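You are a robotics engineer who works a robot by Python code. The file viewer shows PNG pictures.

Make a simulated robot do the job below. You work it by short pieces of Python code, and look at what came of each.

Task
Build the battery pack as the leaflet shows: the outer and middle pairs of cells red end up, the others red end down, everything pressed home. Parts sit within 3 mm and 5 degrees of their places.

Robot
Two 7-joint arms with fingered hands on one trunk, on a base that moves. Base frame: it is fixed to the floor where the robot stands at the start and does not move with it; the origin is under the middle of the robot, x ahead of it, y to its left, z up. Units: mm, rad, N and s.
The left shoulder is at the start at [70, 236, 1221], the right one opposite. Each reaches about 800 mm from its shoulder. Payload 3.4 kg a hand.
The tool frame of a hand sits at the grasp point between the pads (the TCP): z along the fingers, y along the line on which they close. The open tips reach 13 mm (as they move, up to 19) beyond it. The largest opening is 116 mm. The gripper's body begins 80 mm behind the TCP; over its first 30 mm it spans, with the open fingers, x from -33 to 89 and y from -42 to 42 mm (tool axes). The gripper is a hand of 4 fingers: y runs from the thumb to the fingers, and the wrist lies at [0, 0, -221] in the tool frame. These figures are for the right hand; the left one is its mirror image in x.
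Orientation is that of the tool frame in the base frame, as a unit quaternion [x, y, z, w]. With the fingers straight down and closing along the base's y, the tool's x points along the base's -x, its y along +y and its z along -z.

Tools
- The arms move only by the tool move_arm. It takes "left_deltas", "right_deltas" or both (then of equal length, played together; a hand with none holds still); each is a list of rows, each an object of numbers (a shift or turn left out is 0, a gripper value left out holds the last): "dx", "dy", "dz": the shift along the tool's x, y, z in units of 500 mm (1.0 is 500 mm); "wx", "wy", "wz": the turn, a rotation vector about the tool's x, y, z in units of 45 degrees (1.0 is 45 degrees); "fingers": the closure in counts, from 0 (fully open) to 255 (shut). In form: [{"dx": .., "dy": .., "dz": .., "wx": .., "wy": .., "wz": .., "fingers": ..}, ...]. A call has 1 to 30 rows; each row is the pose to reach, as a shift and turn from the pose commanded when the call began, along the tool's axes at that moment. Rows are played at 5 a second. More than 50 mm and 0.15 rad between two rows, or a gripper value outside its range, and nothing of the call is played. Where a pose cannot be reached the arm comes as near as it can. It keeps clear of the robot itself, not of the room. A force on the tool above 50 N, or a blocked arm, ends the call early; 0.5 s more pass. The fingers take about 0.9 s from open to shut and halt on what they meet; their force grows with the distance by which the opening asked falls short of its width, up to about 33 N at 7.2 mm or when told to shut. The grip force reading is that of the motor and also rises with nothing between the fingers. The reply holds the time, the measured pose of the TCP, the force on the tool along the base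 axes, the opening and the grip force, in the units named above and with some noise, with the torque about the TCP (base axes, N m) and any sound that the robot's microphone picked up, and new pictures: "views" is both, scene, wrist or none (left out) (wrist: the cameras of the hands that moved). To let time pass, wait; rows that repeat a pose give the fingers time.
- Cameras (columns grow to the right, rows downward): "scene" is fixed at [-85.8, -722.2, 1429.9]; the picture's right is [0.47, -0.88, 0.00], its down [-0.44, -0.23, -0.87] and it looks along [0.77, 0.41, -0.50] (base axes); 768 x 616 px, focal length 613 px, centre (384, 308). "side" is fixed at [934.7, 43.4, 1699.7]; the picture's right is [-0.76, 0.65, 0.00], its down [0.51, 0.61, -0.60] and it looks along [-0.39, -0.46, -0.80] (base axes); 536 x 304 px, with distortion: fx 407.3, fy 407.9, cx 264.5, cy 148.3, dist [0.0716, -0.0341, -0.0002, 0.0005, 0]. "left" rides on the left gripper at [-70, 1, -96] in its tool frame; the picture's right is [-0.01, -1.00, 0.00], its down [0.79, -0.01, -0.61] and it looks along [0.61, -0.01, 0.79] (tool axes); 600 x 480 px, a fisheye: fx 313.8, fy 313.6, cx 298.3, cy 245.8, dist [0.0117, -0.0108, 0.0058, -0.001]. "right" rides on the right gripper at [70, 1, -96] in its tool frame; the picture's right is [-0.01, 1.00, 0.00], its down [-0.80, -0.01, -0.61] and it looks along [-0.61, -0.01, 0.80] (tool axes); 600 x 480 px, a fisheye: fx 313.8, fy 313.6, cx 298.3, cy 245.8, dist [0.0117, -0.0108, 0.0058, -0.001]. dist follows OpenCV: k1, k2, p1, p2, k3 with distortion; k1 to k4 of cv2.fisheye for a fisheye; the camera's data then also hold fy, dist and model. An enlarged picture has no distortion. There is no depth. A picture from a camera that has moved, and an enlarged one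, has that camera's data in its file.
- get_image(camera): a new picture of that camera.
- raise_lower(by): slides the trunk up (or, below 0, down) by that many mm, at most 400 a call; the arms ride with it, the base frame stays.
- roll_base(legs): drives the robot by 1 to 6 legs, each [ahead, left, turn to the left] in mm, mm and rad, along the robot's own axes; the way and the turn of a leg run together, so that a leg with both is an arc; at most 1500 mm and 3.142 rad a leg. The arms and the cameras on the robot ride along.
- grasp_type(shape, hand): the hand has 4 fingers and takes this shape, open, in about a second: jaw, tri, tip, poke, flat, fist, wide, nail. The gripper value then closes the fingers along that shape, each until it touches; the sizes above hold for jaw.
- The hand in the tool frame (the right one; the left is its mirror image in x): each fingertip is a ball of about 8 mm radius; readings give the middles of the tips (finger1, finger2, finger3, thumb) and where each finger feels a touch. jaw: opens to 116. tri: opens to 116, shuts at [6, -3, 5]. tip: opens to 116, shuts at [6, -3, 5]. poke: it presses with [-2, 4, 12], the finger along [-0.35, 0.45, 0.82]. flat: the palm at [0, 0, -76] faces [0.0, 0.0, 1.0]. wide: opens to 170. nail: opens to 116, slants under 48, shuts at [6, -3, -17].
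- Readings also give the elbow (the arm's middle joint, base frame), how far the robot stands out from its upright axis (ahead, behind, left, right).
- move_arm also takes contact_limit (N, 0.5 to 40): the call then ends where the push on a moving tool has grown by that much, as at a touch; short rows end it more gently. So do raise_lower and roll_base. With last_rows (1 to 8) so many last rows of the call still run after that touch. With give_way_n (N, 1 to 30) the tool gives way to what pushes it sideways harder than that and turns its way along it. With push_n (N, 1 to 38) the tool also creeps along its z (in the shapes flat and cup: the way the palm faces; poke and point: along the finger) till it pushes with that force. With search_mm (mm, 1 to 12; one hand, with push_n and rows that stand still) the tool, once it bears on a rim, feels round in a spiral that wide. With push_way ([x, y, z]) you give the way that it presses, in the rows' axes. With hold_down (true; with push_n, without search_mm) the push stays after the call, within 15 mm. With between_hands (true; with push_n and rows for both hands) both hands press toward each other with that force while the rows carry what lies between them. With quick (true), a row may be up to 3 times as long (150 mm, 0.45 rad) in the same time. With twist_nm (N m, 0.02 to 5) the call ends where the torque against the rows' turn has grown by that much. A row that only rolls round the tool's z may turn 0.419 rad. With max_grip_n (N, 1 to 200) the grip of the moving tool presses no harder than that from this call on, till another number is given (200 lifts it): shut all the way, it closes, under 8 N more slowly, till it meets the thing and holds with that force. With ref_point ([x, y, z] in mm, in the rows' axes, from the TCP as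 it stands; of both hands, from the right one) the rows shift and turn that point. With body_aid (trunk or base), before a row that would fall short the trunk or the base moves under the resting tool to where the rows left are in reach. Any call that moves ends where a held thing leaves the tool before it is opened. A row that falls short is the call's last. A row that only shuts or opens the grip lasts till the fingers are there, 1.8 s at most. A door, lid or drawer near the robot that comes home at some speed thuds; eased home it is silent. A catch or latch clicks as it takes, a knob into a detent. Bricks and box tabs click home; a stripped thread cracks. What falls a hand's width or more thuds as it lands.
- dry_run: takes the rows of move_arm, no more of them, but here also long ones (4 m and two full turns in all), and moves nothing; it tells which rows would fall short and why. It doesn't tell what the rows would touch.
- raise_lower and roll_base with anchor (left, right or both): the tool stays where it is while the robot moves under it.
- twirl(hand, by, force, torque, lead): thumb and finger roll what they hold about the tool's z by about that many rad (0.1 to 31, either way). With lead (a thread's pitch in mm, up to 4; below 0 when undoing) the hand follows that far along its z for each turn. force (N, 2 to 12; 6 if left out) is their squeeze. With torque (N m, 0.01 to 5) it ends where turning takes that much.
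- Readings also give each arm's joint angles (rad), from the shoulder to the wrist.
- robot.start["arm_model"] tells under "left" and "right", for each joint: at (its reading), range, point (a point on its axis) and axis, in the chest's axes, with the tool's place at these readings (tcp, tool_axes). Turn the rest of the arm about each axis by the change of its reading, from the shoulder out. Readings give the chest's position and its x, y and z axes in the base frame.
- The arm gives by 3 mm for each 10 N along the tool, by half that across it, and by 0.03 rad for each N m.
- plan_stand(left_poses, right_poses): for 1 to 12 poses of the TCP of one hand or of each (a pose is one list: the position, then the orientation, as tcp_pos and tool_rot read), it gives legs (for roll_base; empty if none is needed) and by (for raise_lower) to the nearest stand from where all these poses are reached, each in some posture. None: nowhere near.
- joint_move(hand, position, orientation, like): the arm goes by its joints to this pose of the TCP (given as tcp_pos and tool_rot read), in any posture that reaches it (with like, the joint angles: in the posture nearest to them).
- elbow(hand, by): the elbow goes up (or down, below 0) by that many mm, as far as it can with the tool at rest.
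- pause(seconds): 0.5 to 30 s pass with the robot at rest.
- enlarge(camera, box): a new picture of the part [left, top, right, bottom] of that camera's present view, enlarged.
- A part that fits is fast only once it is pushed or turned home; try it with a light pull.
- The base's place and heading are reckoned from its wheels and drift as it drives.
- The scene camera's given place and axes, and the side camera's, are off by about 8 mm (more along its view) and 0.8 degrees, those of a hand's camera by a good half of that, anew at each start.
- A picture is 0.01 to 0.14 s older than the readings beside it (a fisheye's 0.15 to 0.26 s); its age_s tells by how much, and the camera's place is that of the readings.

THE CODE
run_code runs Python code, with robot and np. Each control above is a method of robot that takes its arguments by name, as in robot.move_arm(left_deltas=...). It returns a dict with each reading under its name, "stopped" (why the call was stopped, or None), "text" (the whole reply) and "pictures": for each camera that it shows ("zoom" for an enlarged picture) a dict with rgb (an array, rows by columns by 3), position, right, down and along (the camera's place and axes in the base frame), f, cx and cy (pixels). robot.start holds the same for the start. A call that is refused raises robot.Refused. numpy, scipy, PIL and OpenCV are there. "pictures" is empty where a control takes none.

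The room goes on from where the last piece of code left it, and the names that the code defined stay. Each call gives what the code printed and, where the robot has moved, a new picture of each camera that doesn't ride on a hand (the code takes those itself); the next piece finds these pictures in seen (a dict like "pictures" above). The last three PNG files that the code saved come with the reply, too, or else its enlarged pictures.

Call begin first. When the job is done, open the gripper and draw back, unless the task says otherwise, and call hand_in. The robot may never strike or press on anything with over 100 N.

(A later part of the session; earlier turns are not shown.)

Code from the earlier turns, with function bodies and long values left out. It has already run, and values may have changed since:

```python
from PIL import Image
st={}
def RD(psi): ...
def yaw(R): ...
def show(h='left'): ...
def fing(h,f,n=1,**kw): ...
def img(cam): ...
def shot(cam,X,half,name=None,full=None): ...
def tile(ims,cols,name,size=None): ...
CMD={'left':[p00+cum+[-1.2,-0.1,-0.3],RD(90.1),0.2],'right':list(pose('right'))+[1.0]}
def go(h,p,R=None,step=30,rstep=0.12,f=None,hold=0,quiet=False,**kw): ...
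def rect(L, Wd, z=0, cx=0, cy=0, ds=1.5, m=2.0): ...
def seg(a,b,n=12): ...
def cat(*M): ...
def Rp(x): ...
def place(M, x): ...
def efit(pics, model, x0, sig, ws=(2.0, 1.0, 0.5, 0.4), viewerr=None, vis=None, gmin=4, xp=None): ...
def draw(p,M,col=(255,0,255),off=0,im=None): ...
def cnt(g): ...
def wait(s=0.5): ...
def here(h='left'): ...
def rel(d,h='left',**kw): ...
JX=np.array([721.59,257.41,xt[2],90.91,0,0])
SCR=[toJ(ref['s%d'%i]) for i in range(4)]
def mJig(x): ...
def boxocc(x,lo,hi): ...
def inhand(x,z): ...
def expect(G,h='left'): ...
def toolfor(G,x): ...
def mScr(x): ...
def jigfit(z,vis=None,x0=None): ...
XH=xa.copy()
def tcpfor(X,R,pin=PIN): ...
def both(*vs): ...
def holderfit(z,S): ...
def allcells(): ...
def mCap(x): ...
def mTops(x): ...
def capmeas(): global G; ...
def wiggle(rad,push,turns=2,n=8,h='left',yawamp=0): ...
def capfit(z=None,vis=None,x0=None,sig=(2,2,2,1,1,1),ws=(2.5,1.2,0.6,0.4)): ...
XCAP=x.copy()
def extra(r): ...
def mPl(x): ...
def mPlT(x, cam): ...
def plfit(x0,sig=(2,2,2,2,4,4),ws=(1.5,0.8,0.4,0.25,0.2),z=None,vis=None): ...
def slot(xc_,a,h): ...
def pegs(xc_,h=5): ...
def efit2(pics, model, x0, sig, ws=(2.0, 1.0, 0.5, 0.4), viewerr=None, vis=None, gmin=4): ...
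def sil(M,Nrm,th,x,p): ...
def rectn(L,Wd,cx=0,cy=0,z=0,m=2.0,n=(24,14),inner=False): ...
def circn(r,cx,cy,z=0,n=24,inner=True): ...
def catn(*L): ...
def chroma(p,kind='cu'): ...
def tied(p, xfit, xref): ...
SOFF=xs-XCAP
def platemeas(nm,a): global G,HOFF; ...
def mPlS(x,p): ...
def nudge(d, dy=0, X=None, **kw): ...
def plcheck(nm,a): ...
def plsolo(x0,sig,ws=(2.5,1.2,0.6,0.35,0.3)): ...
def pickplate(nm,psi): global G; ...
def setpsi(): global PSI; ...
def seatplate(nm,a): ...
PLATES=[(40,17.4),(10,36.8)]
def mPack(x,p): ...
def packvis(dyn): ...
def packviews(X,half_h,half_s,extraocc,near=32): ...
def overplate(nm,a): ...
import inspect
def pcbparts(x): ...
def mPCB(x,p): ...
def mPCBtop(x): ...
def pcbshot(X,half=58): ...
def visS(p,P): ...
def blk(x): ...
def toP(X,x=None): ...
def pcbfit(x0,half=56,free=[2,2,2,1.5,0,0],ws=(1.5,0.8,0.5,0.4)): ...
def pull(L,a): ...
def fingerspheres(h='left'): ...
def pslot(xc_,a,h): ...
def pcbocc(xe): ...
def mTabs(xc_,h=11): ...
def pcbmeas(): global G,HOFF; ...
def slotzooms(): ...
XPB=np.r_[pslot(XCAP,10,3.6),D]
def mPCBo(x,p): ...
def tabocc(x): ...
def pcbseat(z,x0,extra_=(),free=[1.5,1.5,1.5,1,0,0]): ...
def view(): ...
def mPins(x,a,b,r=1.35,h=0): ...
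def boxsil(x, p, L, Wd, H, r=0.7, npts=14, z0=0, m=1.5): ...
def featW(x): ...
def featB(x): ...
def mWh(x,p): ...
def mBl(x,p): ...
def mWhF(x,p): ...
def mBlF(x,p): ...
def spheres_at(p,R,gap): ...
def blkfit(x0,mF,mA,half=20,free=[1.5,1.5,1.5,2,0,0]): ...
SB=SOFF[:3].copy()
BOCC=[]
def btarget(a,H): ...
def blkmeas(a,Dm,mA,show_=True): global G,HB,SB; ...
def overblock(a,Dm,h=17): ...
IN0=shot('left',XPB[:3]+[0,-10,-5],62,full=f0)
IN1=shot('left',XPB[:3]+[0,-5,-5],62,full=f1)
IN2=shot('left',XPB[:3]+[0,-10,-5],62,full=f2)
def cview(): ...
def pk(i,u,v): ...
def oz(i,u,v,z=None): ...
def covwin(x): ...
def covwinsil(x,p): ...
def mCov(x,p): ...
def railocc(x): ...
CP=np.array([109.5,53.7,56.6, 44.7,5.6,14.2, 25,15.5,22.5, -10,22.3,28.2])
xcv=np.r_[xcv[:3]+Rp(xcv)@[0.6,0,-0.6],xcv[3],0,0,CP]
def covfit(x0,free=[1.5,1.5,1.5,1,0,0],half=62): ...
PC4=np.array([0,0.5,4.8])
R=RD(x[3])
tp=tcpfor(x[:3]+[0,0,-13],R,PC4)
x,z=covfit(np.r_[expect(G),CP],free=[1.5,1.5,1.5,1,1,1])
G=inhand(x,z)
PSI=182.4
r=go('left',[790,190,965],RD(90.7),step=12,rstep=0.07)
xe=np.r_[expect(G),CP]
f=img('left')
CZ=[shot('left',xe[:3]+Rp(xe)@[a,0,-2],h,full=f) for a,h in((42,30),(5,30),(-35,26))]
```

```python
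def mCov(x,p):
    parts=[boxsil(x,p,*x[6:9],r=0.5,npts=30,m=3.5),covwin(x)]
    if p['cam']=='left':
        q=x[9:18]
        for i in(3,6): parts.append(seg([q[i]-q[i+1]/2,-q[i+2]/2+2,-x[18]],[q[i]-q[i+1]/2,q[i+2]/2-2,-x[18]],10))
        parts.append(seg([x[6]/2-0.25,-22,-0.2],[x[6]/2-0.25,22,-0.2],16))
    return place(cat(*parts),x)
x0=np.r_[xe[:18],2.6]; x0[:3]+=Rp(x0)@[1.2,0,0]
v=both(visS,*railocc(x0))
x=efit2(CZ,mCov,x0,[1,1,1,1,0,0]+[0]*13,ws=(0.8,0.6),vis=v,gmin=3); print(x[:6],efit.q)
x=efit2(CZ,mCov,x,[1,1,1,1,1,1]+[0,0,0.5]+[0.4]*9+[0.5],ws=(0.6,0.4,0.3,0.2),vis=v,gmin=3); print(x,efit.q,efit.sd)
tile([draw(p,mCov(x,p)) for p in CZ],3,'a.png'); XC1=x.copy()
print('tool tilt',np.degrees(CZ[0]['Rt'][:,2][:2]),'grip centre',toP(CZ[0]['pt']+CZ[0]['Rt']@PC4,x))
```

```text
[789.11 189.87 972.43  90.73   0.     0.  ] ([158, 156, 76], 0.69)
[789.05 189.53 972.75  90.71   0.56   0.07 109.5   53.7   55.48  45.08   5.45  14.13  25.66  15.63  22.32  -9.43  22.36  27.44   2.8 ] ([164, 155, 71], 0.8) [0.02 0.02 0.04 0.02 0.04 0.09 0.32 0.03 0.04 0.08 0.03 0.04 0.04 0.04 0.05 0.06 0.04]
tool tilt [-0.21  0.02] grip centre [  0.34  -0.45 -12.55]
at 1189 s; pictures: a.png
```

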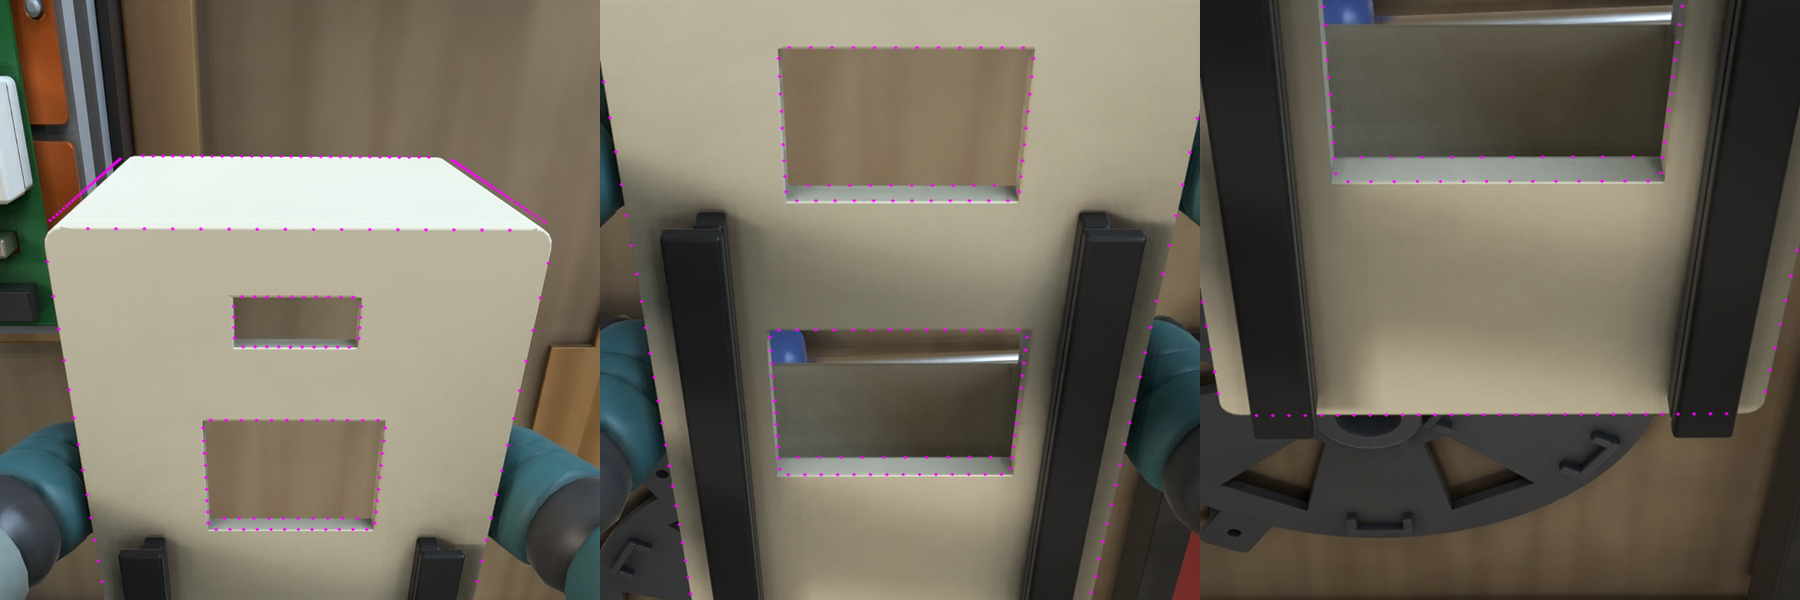

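```python
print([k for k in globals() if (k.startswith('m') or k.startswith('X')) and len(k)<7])
print(SCR); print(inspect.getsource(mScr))
for k in('XH','XHO','XHOLD','HX'): 
    if k in globals(): print(k,globals()[k])
def topocc(O=np.zeros(3)):
    o=[boxocc(np.r_[b[:3]+O,b[3:6]],[-b[6]/2-1,-b[7]/2-1,-b[8]],[b[6]/2+1,b[7]/2+1,1]) for b in BOCC]
    xp=XPB.copy(); xp[:3]+=O
    return o+[blk(xp),pcbocc(xp)]+tabocc(xp)
def mCapPl(x,p):
    parts=[place(rect(102.79,47.04),x)]
    for a,w in PLATES:
        xs=slot(x,a,2.0); q=dict(position=p['position'],xref=slot(p.get('xref',x),a,2.0))
        M,Nn=catn(rectn(43.6,w,m=2.5)); parts.append(sil(M,Nn,2.0,xs,q))
    return cat(*parts)
ims=[]
for p in(IN0,IN1,IN2):
    capo=boxocc(XCAP,[-52,-24,-12],[52,24,3])
    xj=jigfit(p,vis=both(visS,capo)); qj=efit.q
    O=xj[:3]-JX[:3]
    x=efit2([p],mCapPl,XCAP+np.r_[O,0,0,0],[1,1,0.3,0.5,0,0],ws=(1.2,0.7,0.45,0.35),vis=both(visS,*topocc(O)),gmin=3)
    print('jig',xj[:4]-JX[:4],qj,'cap rel',x[:4]-XCAP[:4]-(xj[:4]-JX[:4]),efit.q)
    ims.append(draw(p,mJig(xj),(0,255,255),im=draw(p,mCapPl(x,p))))
tile(ims,3,'a.png')
```

```text
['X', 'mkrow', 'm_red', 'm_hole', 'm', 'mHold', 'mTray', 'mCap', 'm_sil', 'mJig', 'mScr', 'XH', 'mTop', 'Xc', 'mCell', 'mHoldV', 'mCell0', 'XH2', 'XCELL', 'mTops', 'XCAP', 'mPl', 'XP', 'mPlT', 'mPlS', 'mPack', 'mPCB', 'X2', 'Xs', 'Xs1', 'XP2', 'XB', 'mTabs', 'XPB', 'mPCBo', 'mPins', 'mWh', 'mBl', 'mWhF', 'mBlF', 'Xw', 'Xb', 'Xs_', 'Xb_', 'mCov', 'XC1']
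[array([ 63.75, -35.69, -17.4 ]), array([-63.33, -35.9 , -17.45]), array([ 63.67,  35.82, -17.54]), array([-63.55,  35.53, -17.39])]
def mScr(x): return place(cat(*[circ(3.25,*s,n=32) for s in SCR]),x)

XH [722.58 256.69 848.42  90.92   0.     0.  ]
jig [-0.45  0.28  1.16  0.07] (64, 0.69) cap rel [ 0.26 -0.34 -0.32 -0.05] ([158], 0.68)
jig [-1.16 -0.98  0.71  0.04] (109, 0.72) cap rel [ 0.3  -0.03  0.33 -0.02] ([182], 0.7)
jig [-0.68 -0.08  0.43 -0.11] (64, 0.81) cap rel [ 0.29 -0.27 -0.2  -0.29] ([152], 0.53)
at 1189 s; pictures: a.png
```

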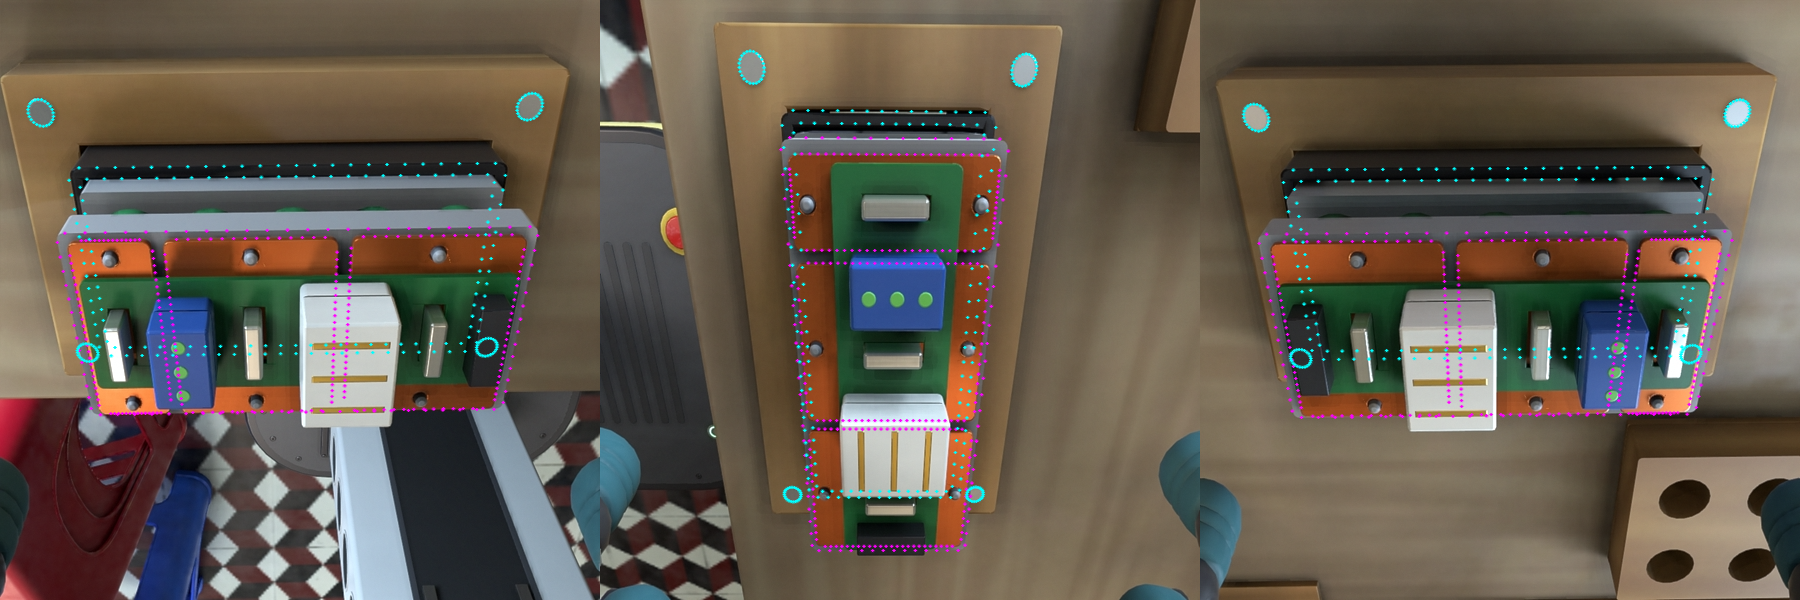

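```python
def boxsil2(x,p,L,Wd,H,r=0.5,rv=2.3,npts=24,m=3.5):
    xr=p.get('xref',x); c=(p['position']-np.array(xr[:3]))@Rp(xr); ctr=np.array([0,0,-H/2]); c=c-ctr
    hs=np.array([L,Wd,H])/2; hr=np.array([54.75,26.85,28.2]); P=[];Tn=[]
    for ax in range(3):
        a,b=[k for k in range(3) if k!=ax]; rr=rv if ax==2 else r
        for sa in(-1,1):
            for sb in(-1,1):
                if (sa*c[a]>hr[a]-rr)==(sb*c[b]>hr[b]-rr): continue
                e=np.zeros(3); e[a]=sa*(hs[a]-rr); e[b]=sb*(hs[b]-rr); t=np.zeros(3); t[ax]=1
                nn=np.cross(t,c-e); nn/=np.linalg.norm(nn)
                if nn[a]*sa+nn[b]*sb<0: nn=-nn
                P.append(e+rr*nn+ctr+np.linspace(-1,1,npts)[:,None]*(hs[ax]-m)*t); Tn.append(np.tile(t,(npts,1)))
    return np.vstack(P),np.vstack(Tn)
def mCov(x,p):
    parts=[boxsil2(x,p,*x[6:9])]
    if p['cam']=='left':
        parts.append(covwin(x)); q=x[9:18]
        for i in(3,6): parts.append(seg([q[i]-q[i+1]/2,-q[i+2]/2+2,-x[18]],[q[i]-q[i+1]/2,q[i+2]/2-2,-x[18]],10))
        parts.append(seg([x[6]/2-0.25,-22,-0.2],[x[6]/2-0.25,22,-0.2],16))
    return place(cat(*parts),x)
x=XC1.copy(); x[8]=56.4
x=efit2(CZ,mCov,x,[1,1,1,1,1,1]+[0,0,1.0]+[0.4]*9+[0.5],ws=(0.5,0.4,0.3,0.2),vis=both(visS,*railocc(x)),gmin=3); print(x,efit.q)
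CP=x[6:].copy(); G=inhand(x,CZ[0]); HC=CP[2]
XT=np.array([722.3,256.1,XCAP[2],91.0,0,0]); HJ=np.array([-0.8,-0.4,0.6])
tg=XT.copy(); tg[:3]+=HJ+[0,0,HC+10]; p,R=toolfor(G,tg); print('level tool z',R[:,2]); R=RD(yaw(R)); p=tg[:3]-R@G[0]
r=go('left',[p[0],p[1],here()[2]],R,step=10,quiet=True); assert not r['stopped']
r=go('left',p+[0,0,17],R,step=4,quiet=True); wait()
zs=shot('scene',XT[:3]+[0,-15,20]+SB,75); f=img('left'); tile([f,zs],2,'a.png')
```

```text
[789.03 189.56 972.8   90.7    0.6    0.02 109.5   53.7   54.95  45.08   5.44  14.11  25.67  15.62  22.3   -9.41  22.35  27.35   2.79] ([189, 142, 68], 0.86)
level tool z [-0.   -0.01 -1.  ]
at 1193 s; pictures: scene, side, a.png
```

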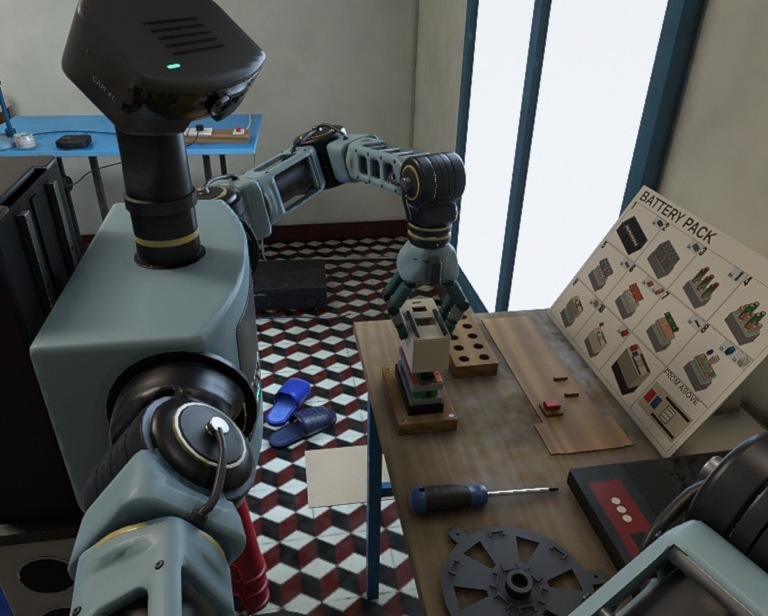

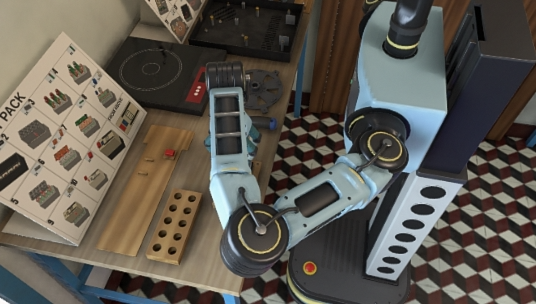

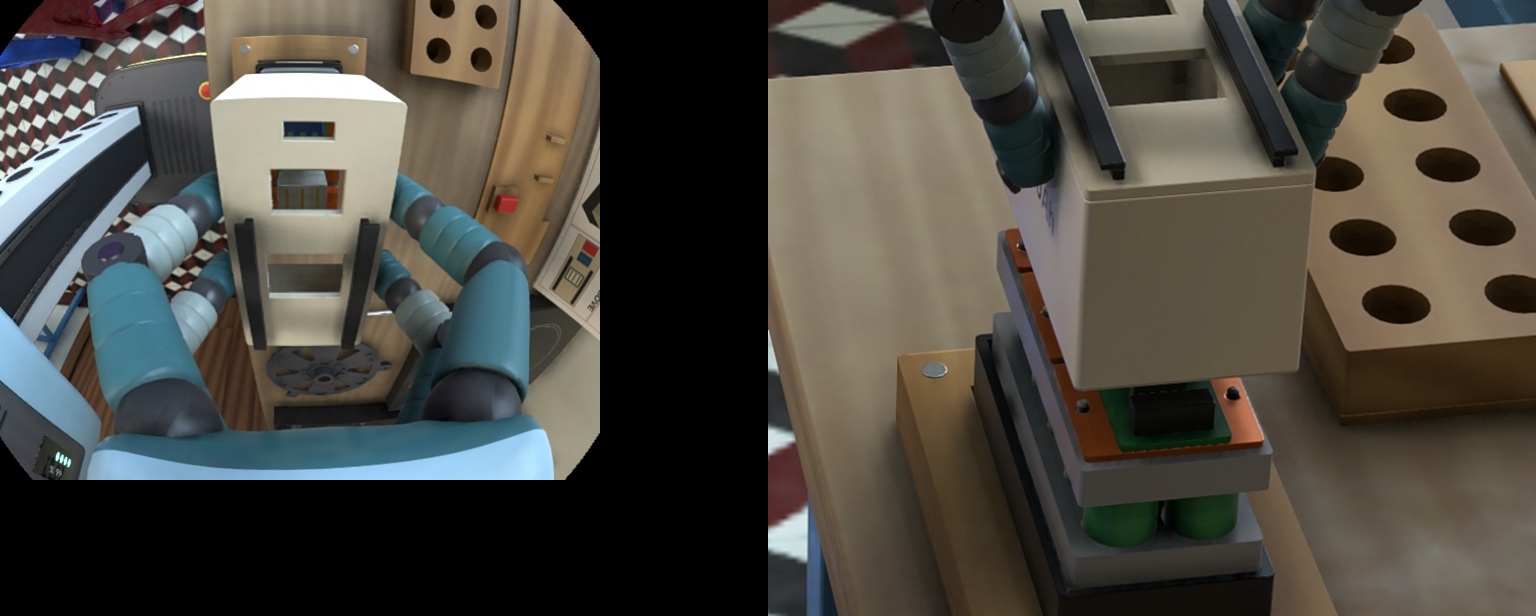

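```python
SC=SOFF[:3].copy()
def covocc(x,m=1.0): return boxocc(x[:6],[-54.75-m,-26.85-m,-x[8]-m],[54.75+m,26.85+m,5.5])
XCN=XCAP.copy(); XCN[:2]+=[0.28,-0.2]; XCN[3]=91.0
XHN=XH.copy()
def mStack(x,p):
    d=np.r_[x[:3]-XCN[:3],0,0,0]
    return cat(mCapPl(x,p),mScr(JX+d))
def covmeas(freeH=False,stack=True):
    global G,HJ,SC,CP
    xe=np.r_[expect(G),CP]; S=fingerspheres(); f=img('left')
    zj=shot('left',JX[:3]+Rp(JX)@[58,0,-17]+HJ,46,full=f); zj['S']=S
    x0=JX.copy(); x0[:3]+=HJ
    xj=efit([zj],mScr,x0,[1.5,1.5,0.7,0.2,0,0],ws=(1.6,1.0,0.5,0.4),vis=both(visS,covocc(xe))); qj=efit.q; HJ=xj[:3]-JX[:3]
    hz=[tied(shot('left',xe[:3]+Rp(xe)@[a,0,-2],h,full=f),xj,JX) for a,h in((42,30),(5,30),(-35,26))]
    xe[:3]-=HJ; S=[(c-HJ,r) for c,r in S]
    for p in hz: p['S']=S
    zs=shot('scene',XT[:3]+Rp(XT)@[-30,10,-12]+SC,50); xo=xe.copy(); xo[:3]+=SC
    zs['S']=[(c+SC,r) for c,r in S]
    jo=[boxocc(np.r_[JX[:3]+SC,JX[3:]],[-55,-27,-17],[55,27,36.5])]
    def vs(p,P):
        ok=both(visS,covocc(xo),*topocc(SC))(p,P); o2=jo[0](p,P); ok[-128:]&=o2[-128:]; return ok
    xs=efit2([zs],mStack,XCN+np.r_[SC,0,0,0],[1,1,1,0,0,0],ws=(1.2,0.8,0.5,0.4),vis=vs,gmin=3); qs=efit.q; SC=xs[:3]-XCN[:3]
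    M=mStack(xs,zs); dbg=draw(zs,(M[0][vs(zs,M[0])],))
    z2=tied(shot('scene',xe[:3]+Rp(xe)@[-15,0,-30]+SC,62),xs,XCN); z2['S']=S
    v=both(visS,*railocc(xe))
    x1=efit2(hz,mCov,xe,[1,1,1,1,0.3,0.3]+[0]*13,ws=(0.8,0.5,0.3),vis=v,gmin=3)
    x=efit2(hz+[z2,z2],mCov,x1,[1,1,1,1,1,1,0,0,1.5 if freeH else 0]+[0]*10,ws=(1.5,1.0,0.6,0.4),vis=v,gmin=3); q=efit.q
    if freeH: CP=x[6:].copy()
    xw_=x.copy(); xw_[:3]+=HJ; G=(CMD['left'][1].T@(xw_[:3]-here()),CMD['left'][1].T@Rp(xw_))
    bot=lambda x:x[:3]+Rp(x)@[0,0,-x[8]]
    e=XT[:3]-bot(x); dy=(XT[3]-x[3]+90)%180-90
    print('err',e,'hand only',XT[:3]-bot(x1),'dyaw %.2f'%dy,'tilt',x[4:6],'H %.2f'%x[8],q,qj,qs,'HJ',HJ,'SC',SC)
    return x,e,dy,[draw(zj,mJig(xj)),dbg,draw(hz[0],mCov(x,hz[0])),draw(z2,mCov(x,z2))]
x,e,dy,ims=covmeas(True); x,e,dy,ims=covmeas(True); tile(ims,2,'a.png')
```

```text
err [ -0.24  -0.91 -24.79] hand only [ -0.53  -1.08 -26.65] dyaw 0.32 tilt [0.46 0.15] H 56.71 ([188, 145, 69, 98, 98], 0.67) (64, 0.75) ([135], 0.56) HJ [-1.18 -0.93  0.96] SC [-1.31 -4.84  2.59]
err [ -0.34  -0.98 -24.88] hand only [ -0.45  -1.01 -24.7 ] dyaw 0.38 tilt [ 0.57 -0.03] H 56.52 ([188, 145, 70, 107, 107], 0.64) (64, 0.7) ([131], 0.55) HJ [-1.12 -0.86  1.14] SC [-1.3  -4.84  2.58]
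at 1193 s; pictures: a.png
```

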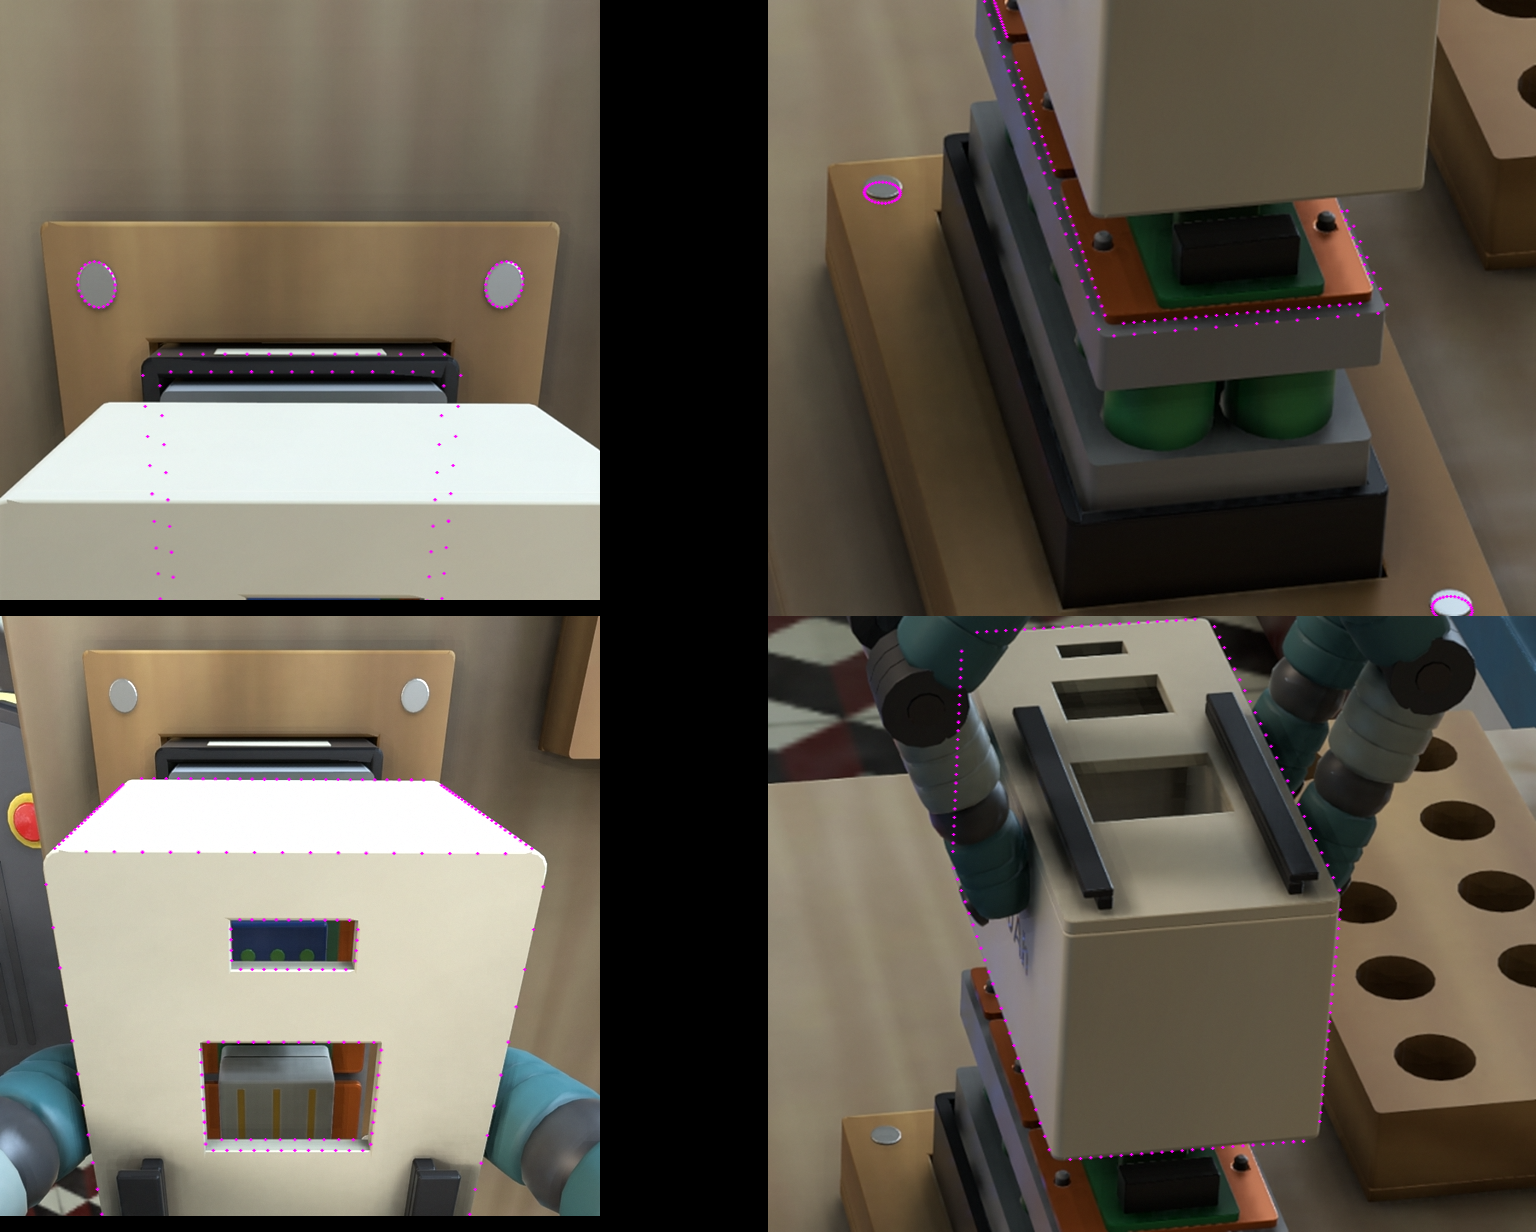

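```python
SC=SC+[0.1,0.55,0.7]
Xc_=x[:3]+HJ
nudge([-0.35,-0.95,-9],-0.8,Xc_,step=2.5,contact_limit=4)
nudge([0,0,-8],1.15,Xc_,step=2.5,contact_limit=4); wait()
x,e,dy,ims=covmeas(True); x,e,dy,ims=covmeas(True); tile(ims,2,'a.png')
```

```text
err [-0.84 -0.16 -6.67] hand only [-0.86 -0.4  -7.68] dyaw -0.27 tilt [ 0.47 -0.5 ] H 57.32 ([188, 146, 69, 96, 96], 0.66) (64, 0.72) ([79], 0.47) HJ [-1.61 -1.18  1.36] SC [-1.18 -4.15  3.35]
err [-0.83 -0.16 -6.78] hand only [-0.92 -0.41 -6.95] dyaw -0.20 tilt [ 0.47 -0.39] H 57.29 ([188, 146, 69, 89, 89], 0.66) (64, 0.67) ([66], 0.53) HJ [-1.65 -1.16  1.31] SC [-1.14 -4.04  3.2 ]
at 1196 s; pictures: scene, side, a.png
```

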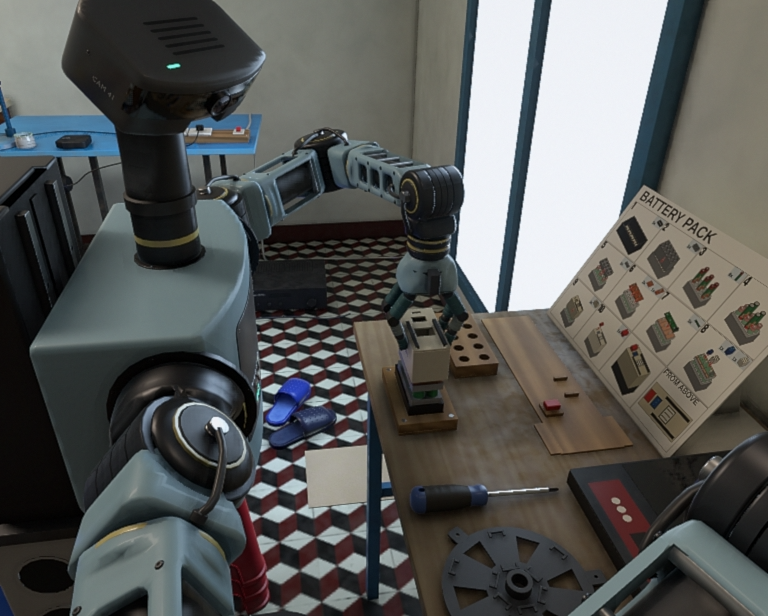

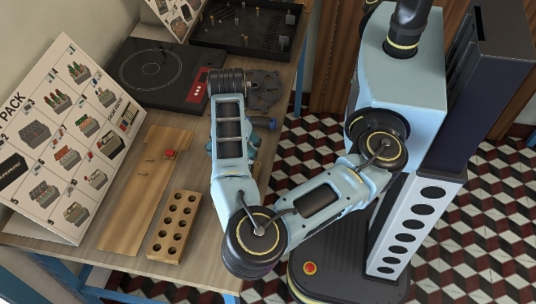

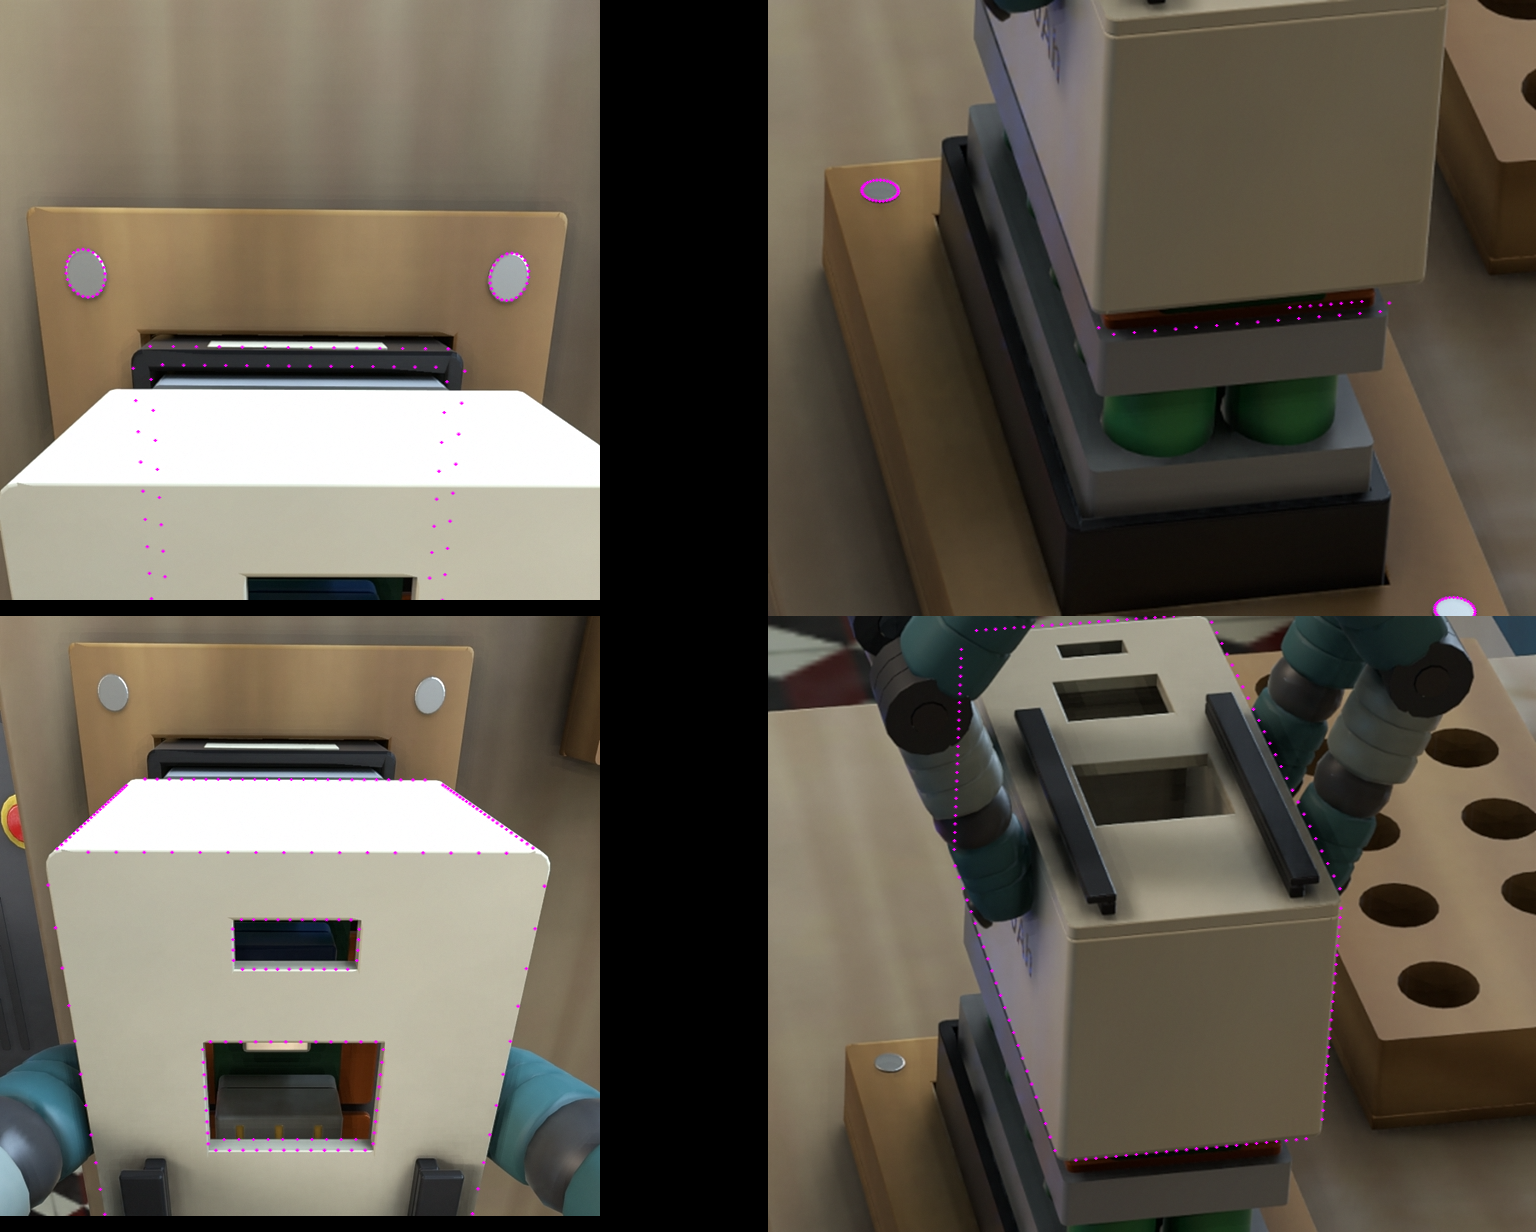

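```python
CP[2]=56.7
nudge([-0.8,-0.25,-4],0,step=2,contact_limit=4); wait()
x,e,dy,ims=covmeas(); x,e,dy,ims=covmeas()
z=shot('scene',XT[:3]+Rp(XT)@[-40,0,-5]+SC,36); z=tied(z,XCN+np.r_[SC,0,0,0],XCN); z['xref']=x
capb=place(boxsil(XCN,dict(position=z['position']),102.8,47.04,12,r=1.2,npts=20),XCN)
im=draw(z,capb,(0,255,255),im=draw(z,mCov(x,z)))
Image.fromarray(im).resize((1536,1232),Image.LANCZOS).save('a.png')
```

```text
err [ 0.19  0.65 -3.71] hand only [-0.02  0.11 -4.23] dyaw -0.37 tilt [ 0.38 -0.4 ] H 56.70 ([151, 141, 70, 98, 98], 0.66) (64, 0.67) ([51], 0.69) HJ [-1.55 -0.94  0.66] SC [-1.16 -4.04  3.24]
err [ 0.2   0.84 -3.78] hand only [-0.05  0.14 -4.4 ] dyaw -0.32 tilt [ 0.33 -0.41] H 56.70 ([126, 137, 70, 103, 103], 0.63) (64, 0.7) ([51], 0.71) HJ [-1.57 -0.92  0.47] SC [-1.14 -4.01  3.21]
at 1198 s; pictures: scene, side, a.png
```

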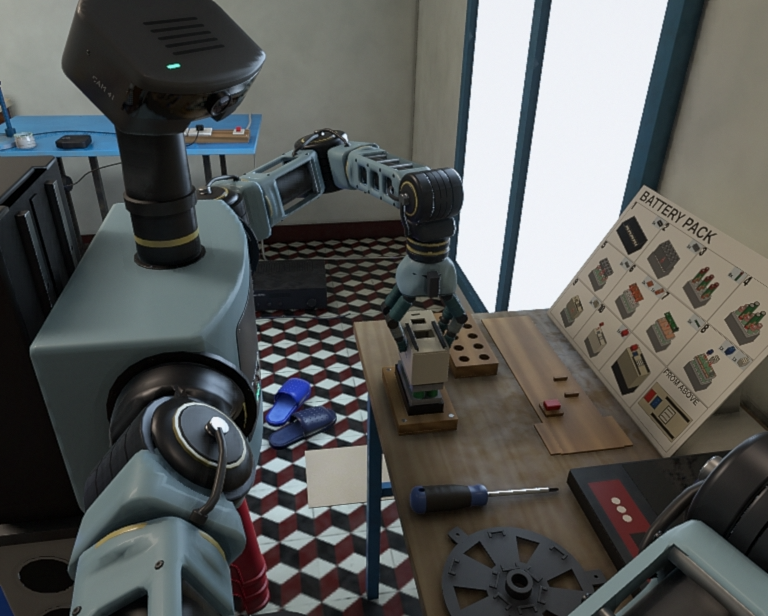

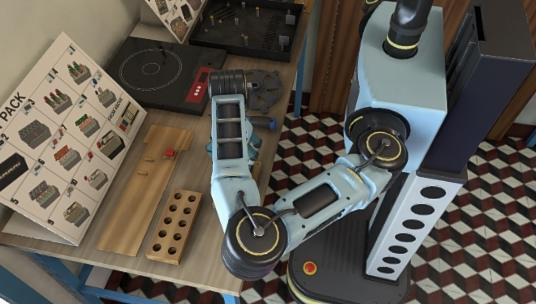

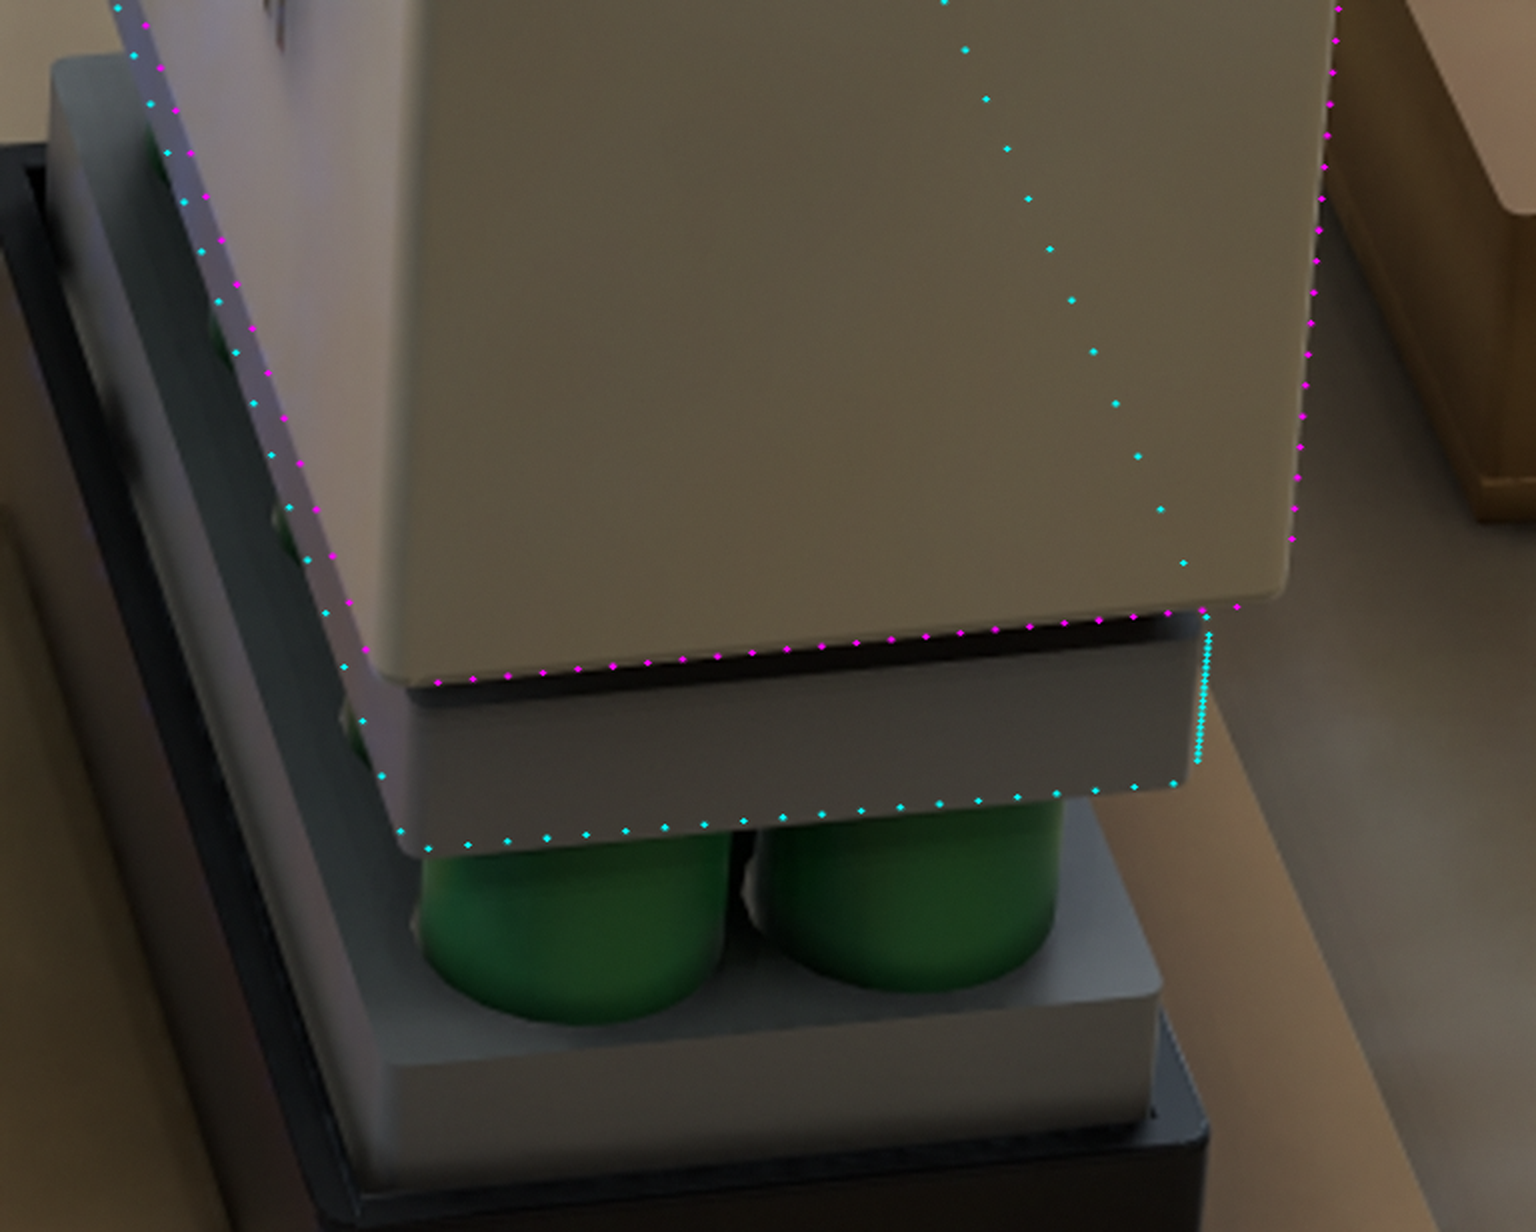

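```python
z0=here()[2]; zc0=x[2]-x[8]
r=rel([-0.15,0.3,-2],step=2,quiet=True,contact_limit=4)
r=rel([0,0,-14],step=1,contact_limit=4); wait()
print('rim z',zc0+here()[2]-z0, 'cap top',XT[2])
zs=shot('scene',XT[:3]+Rp(XT)@[-30,0,-10]+SC,50); zh=shot('left',here()+[0,30,-10],50); tile([zh,zs],2,'a.png')
```

```text
left p [722.79 254.52 912.  ] yaw 90.9 z [ 0.01  0.   -1.  ] F [ 0.27  1.18 -0.8 ] gap 48.7 grip 16.1 stop None
rim z 862.4598841888803 cap top 874.6808672645258
at 1202 s; pictures: scene, side, a.png
```

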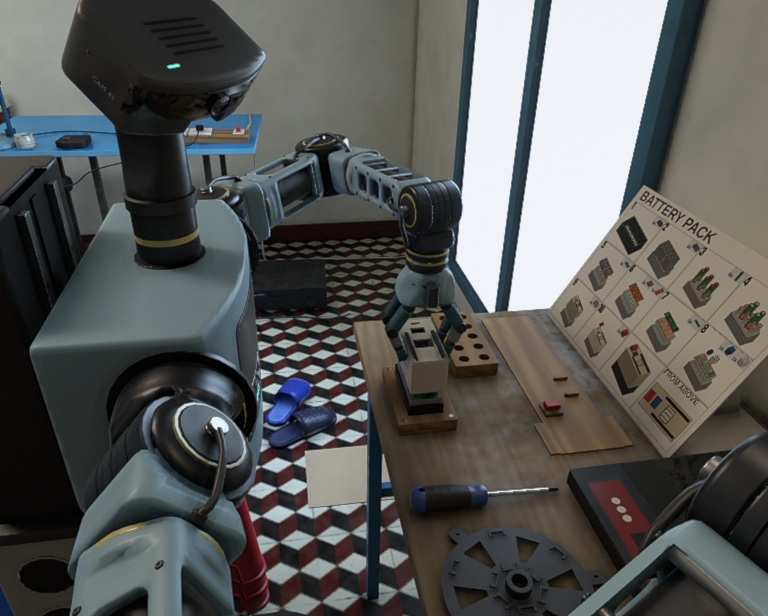

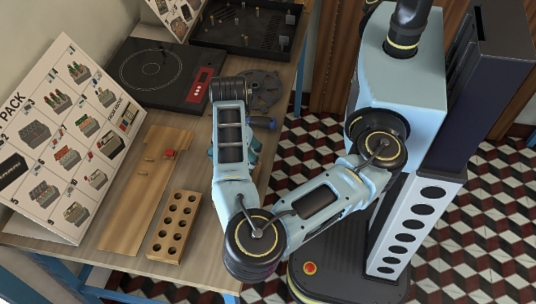

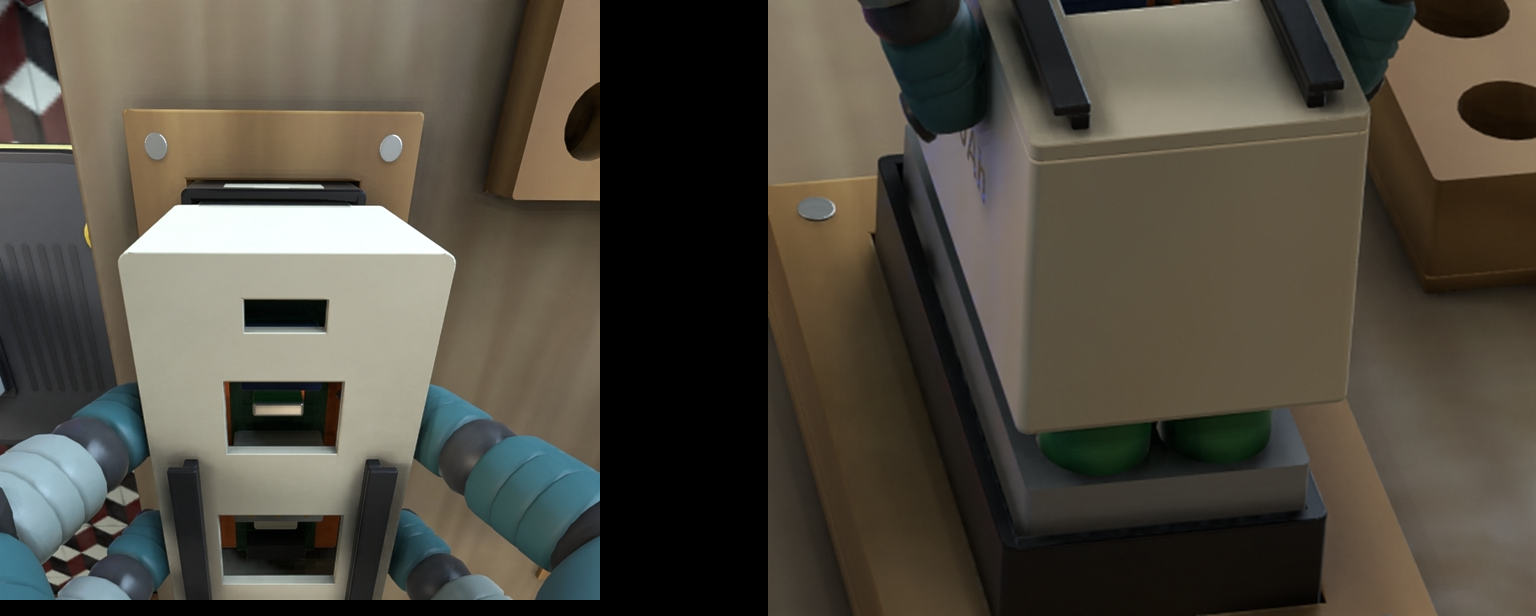

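```python
r=rel([0,0.45,-10],step=2,contact_limit=4)
if not r['stopped']: r=rel([0,0,-16],step=1,contact_limit=5)
wait(); print('rim z',zc0+here()[2]-z0,'tray rim',JX[2])
zs=shot('scene',XT[:3]+Rp(XT)@[-20,0,-5]+SC,60); zh=shot('left',here()+[0,20,-5],56); tile([zh,zs],2,'a.png')
```

```text
left p [722.12 255.79 902.8 ] yaw 90.9 z [ 0.01  0.   -1.  ] F [ 0.28 -0.46  0.1 ] gap 48.7 grip 16.2 stop None
left p [721.47 256.92 888.3 ] yaw 91.0 z [ 0. -0. -1.] F [0.3 0.4 0.7] gap 48.7 grip 16.6 stop None
rim z 836.4598841888803 tray rim 838.7678539961748
at 1209 s; pictures: scene, side, a.png
```

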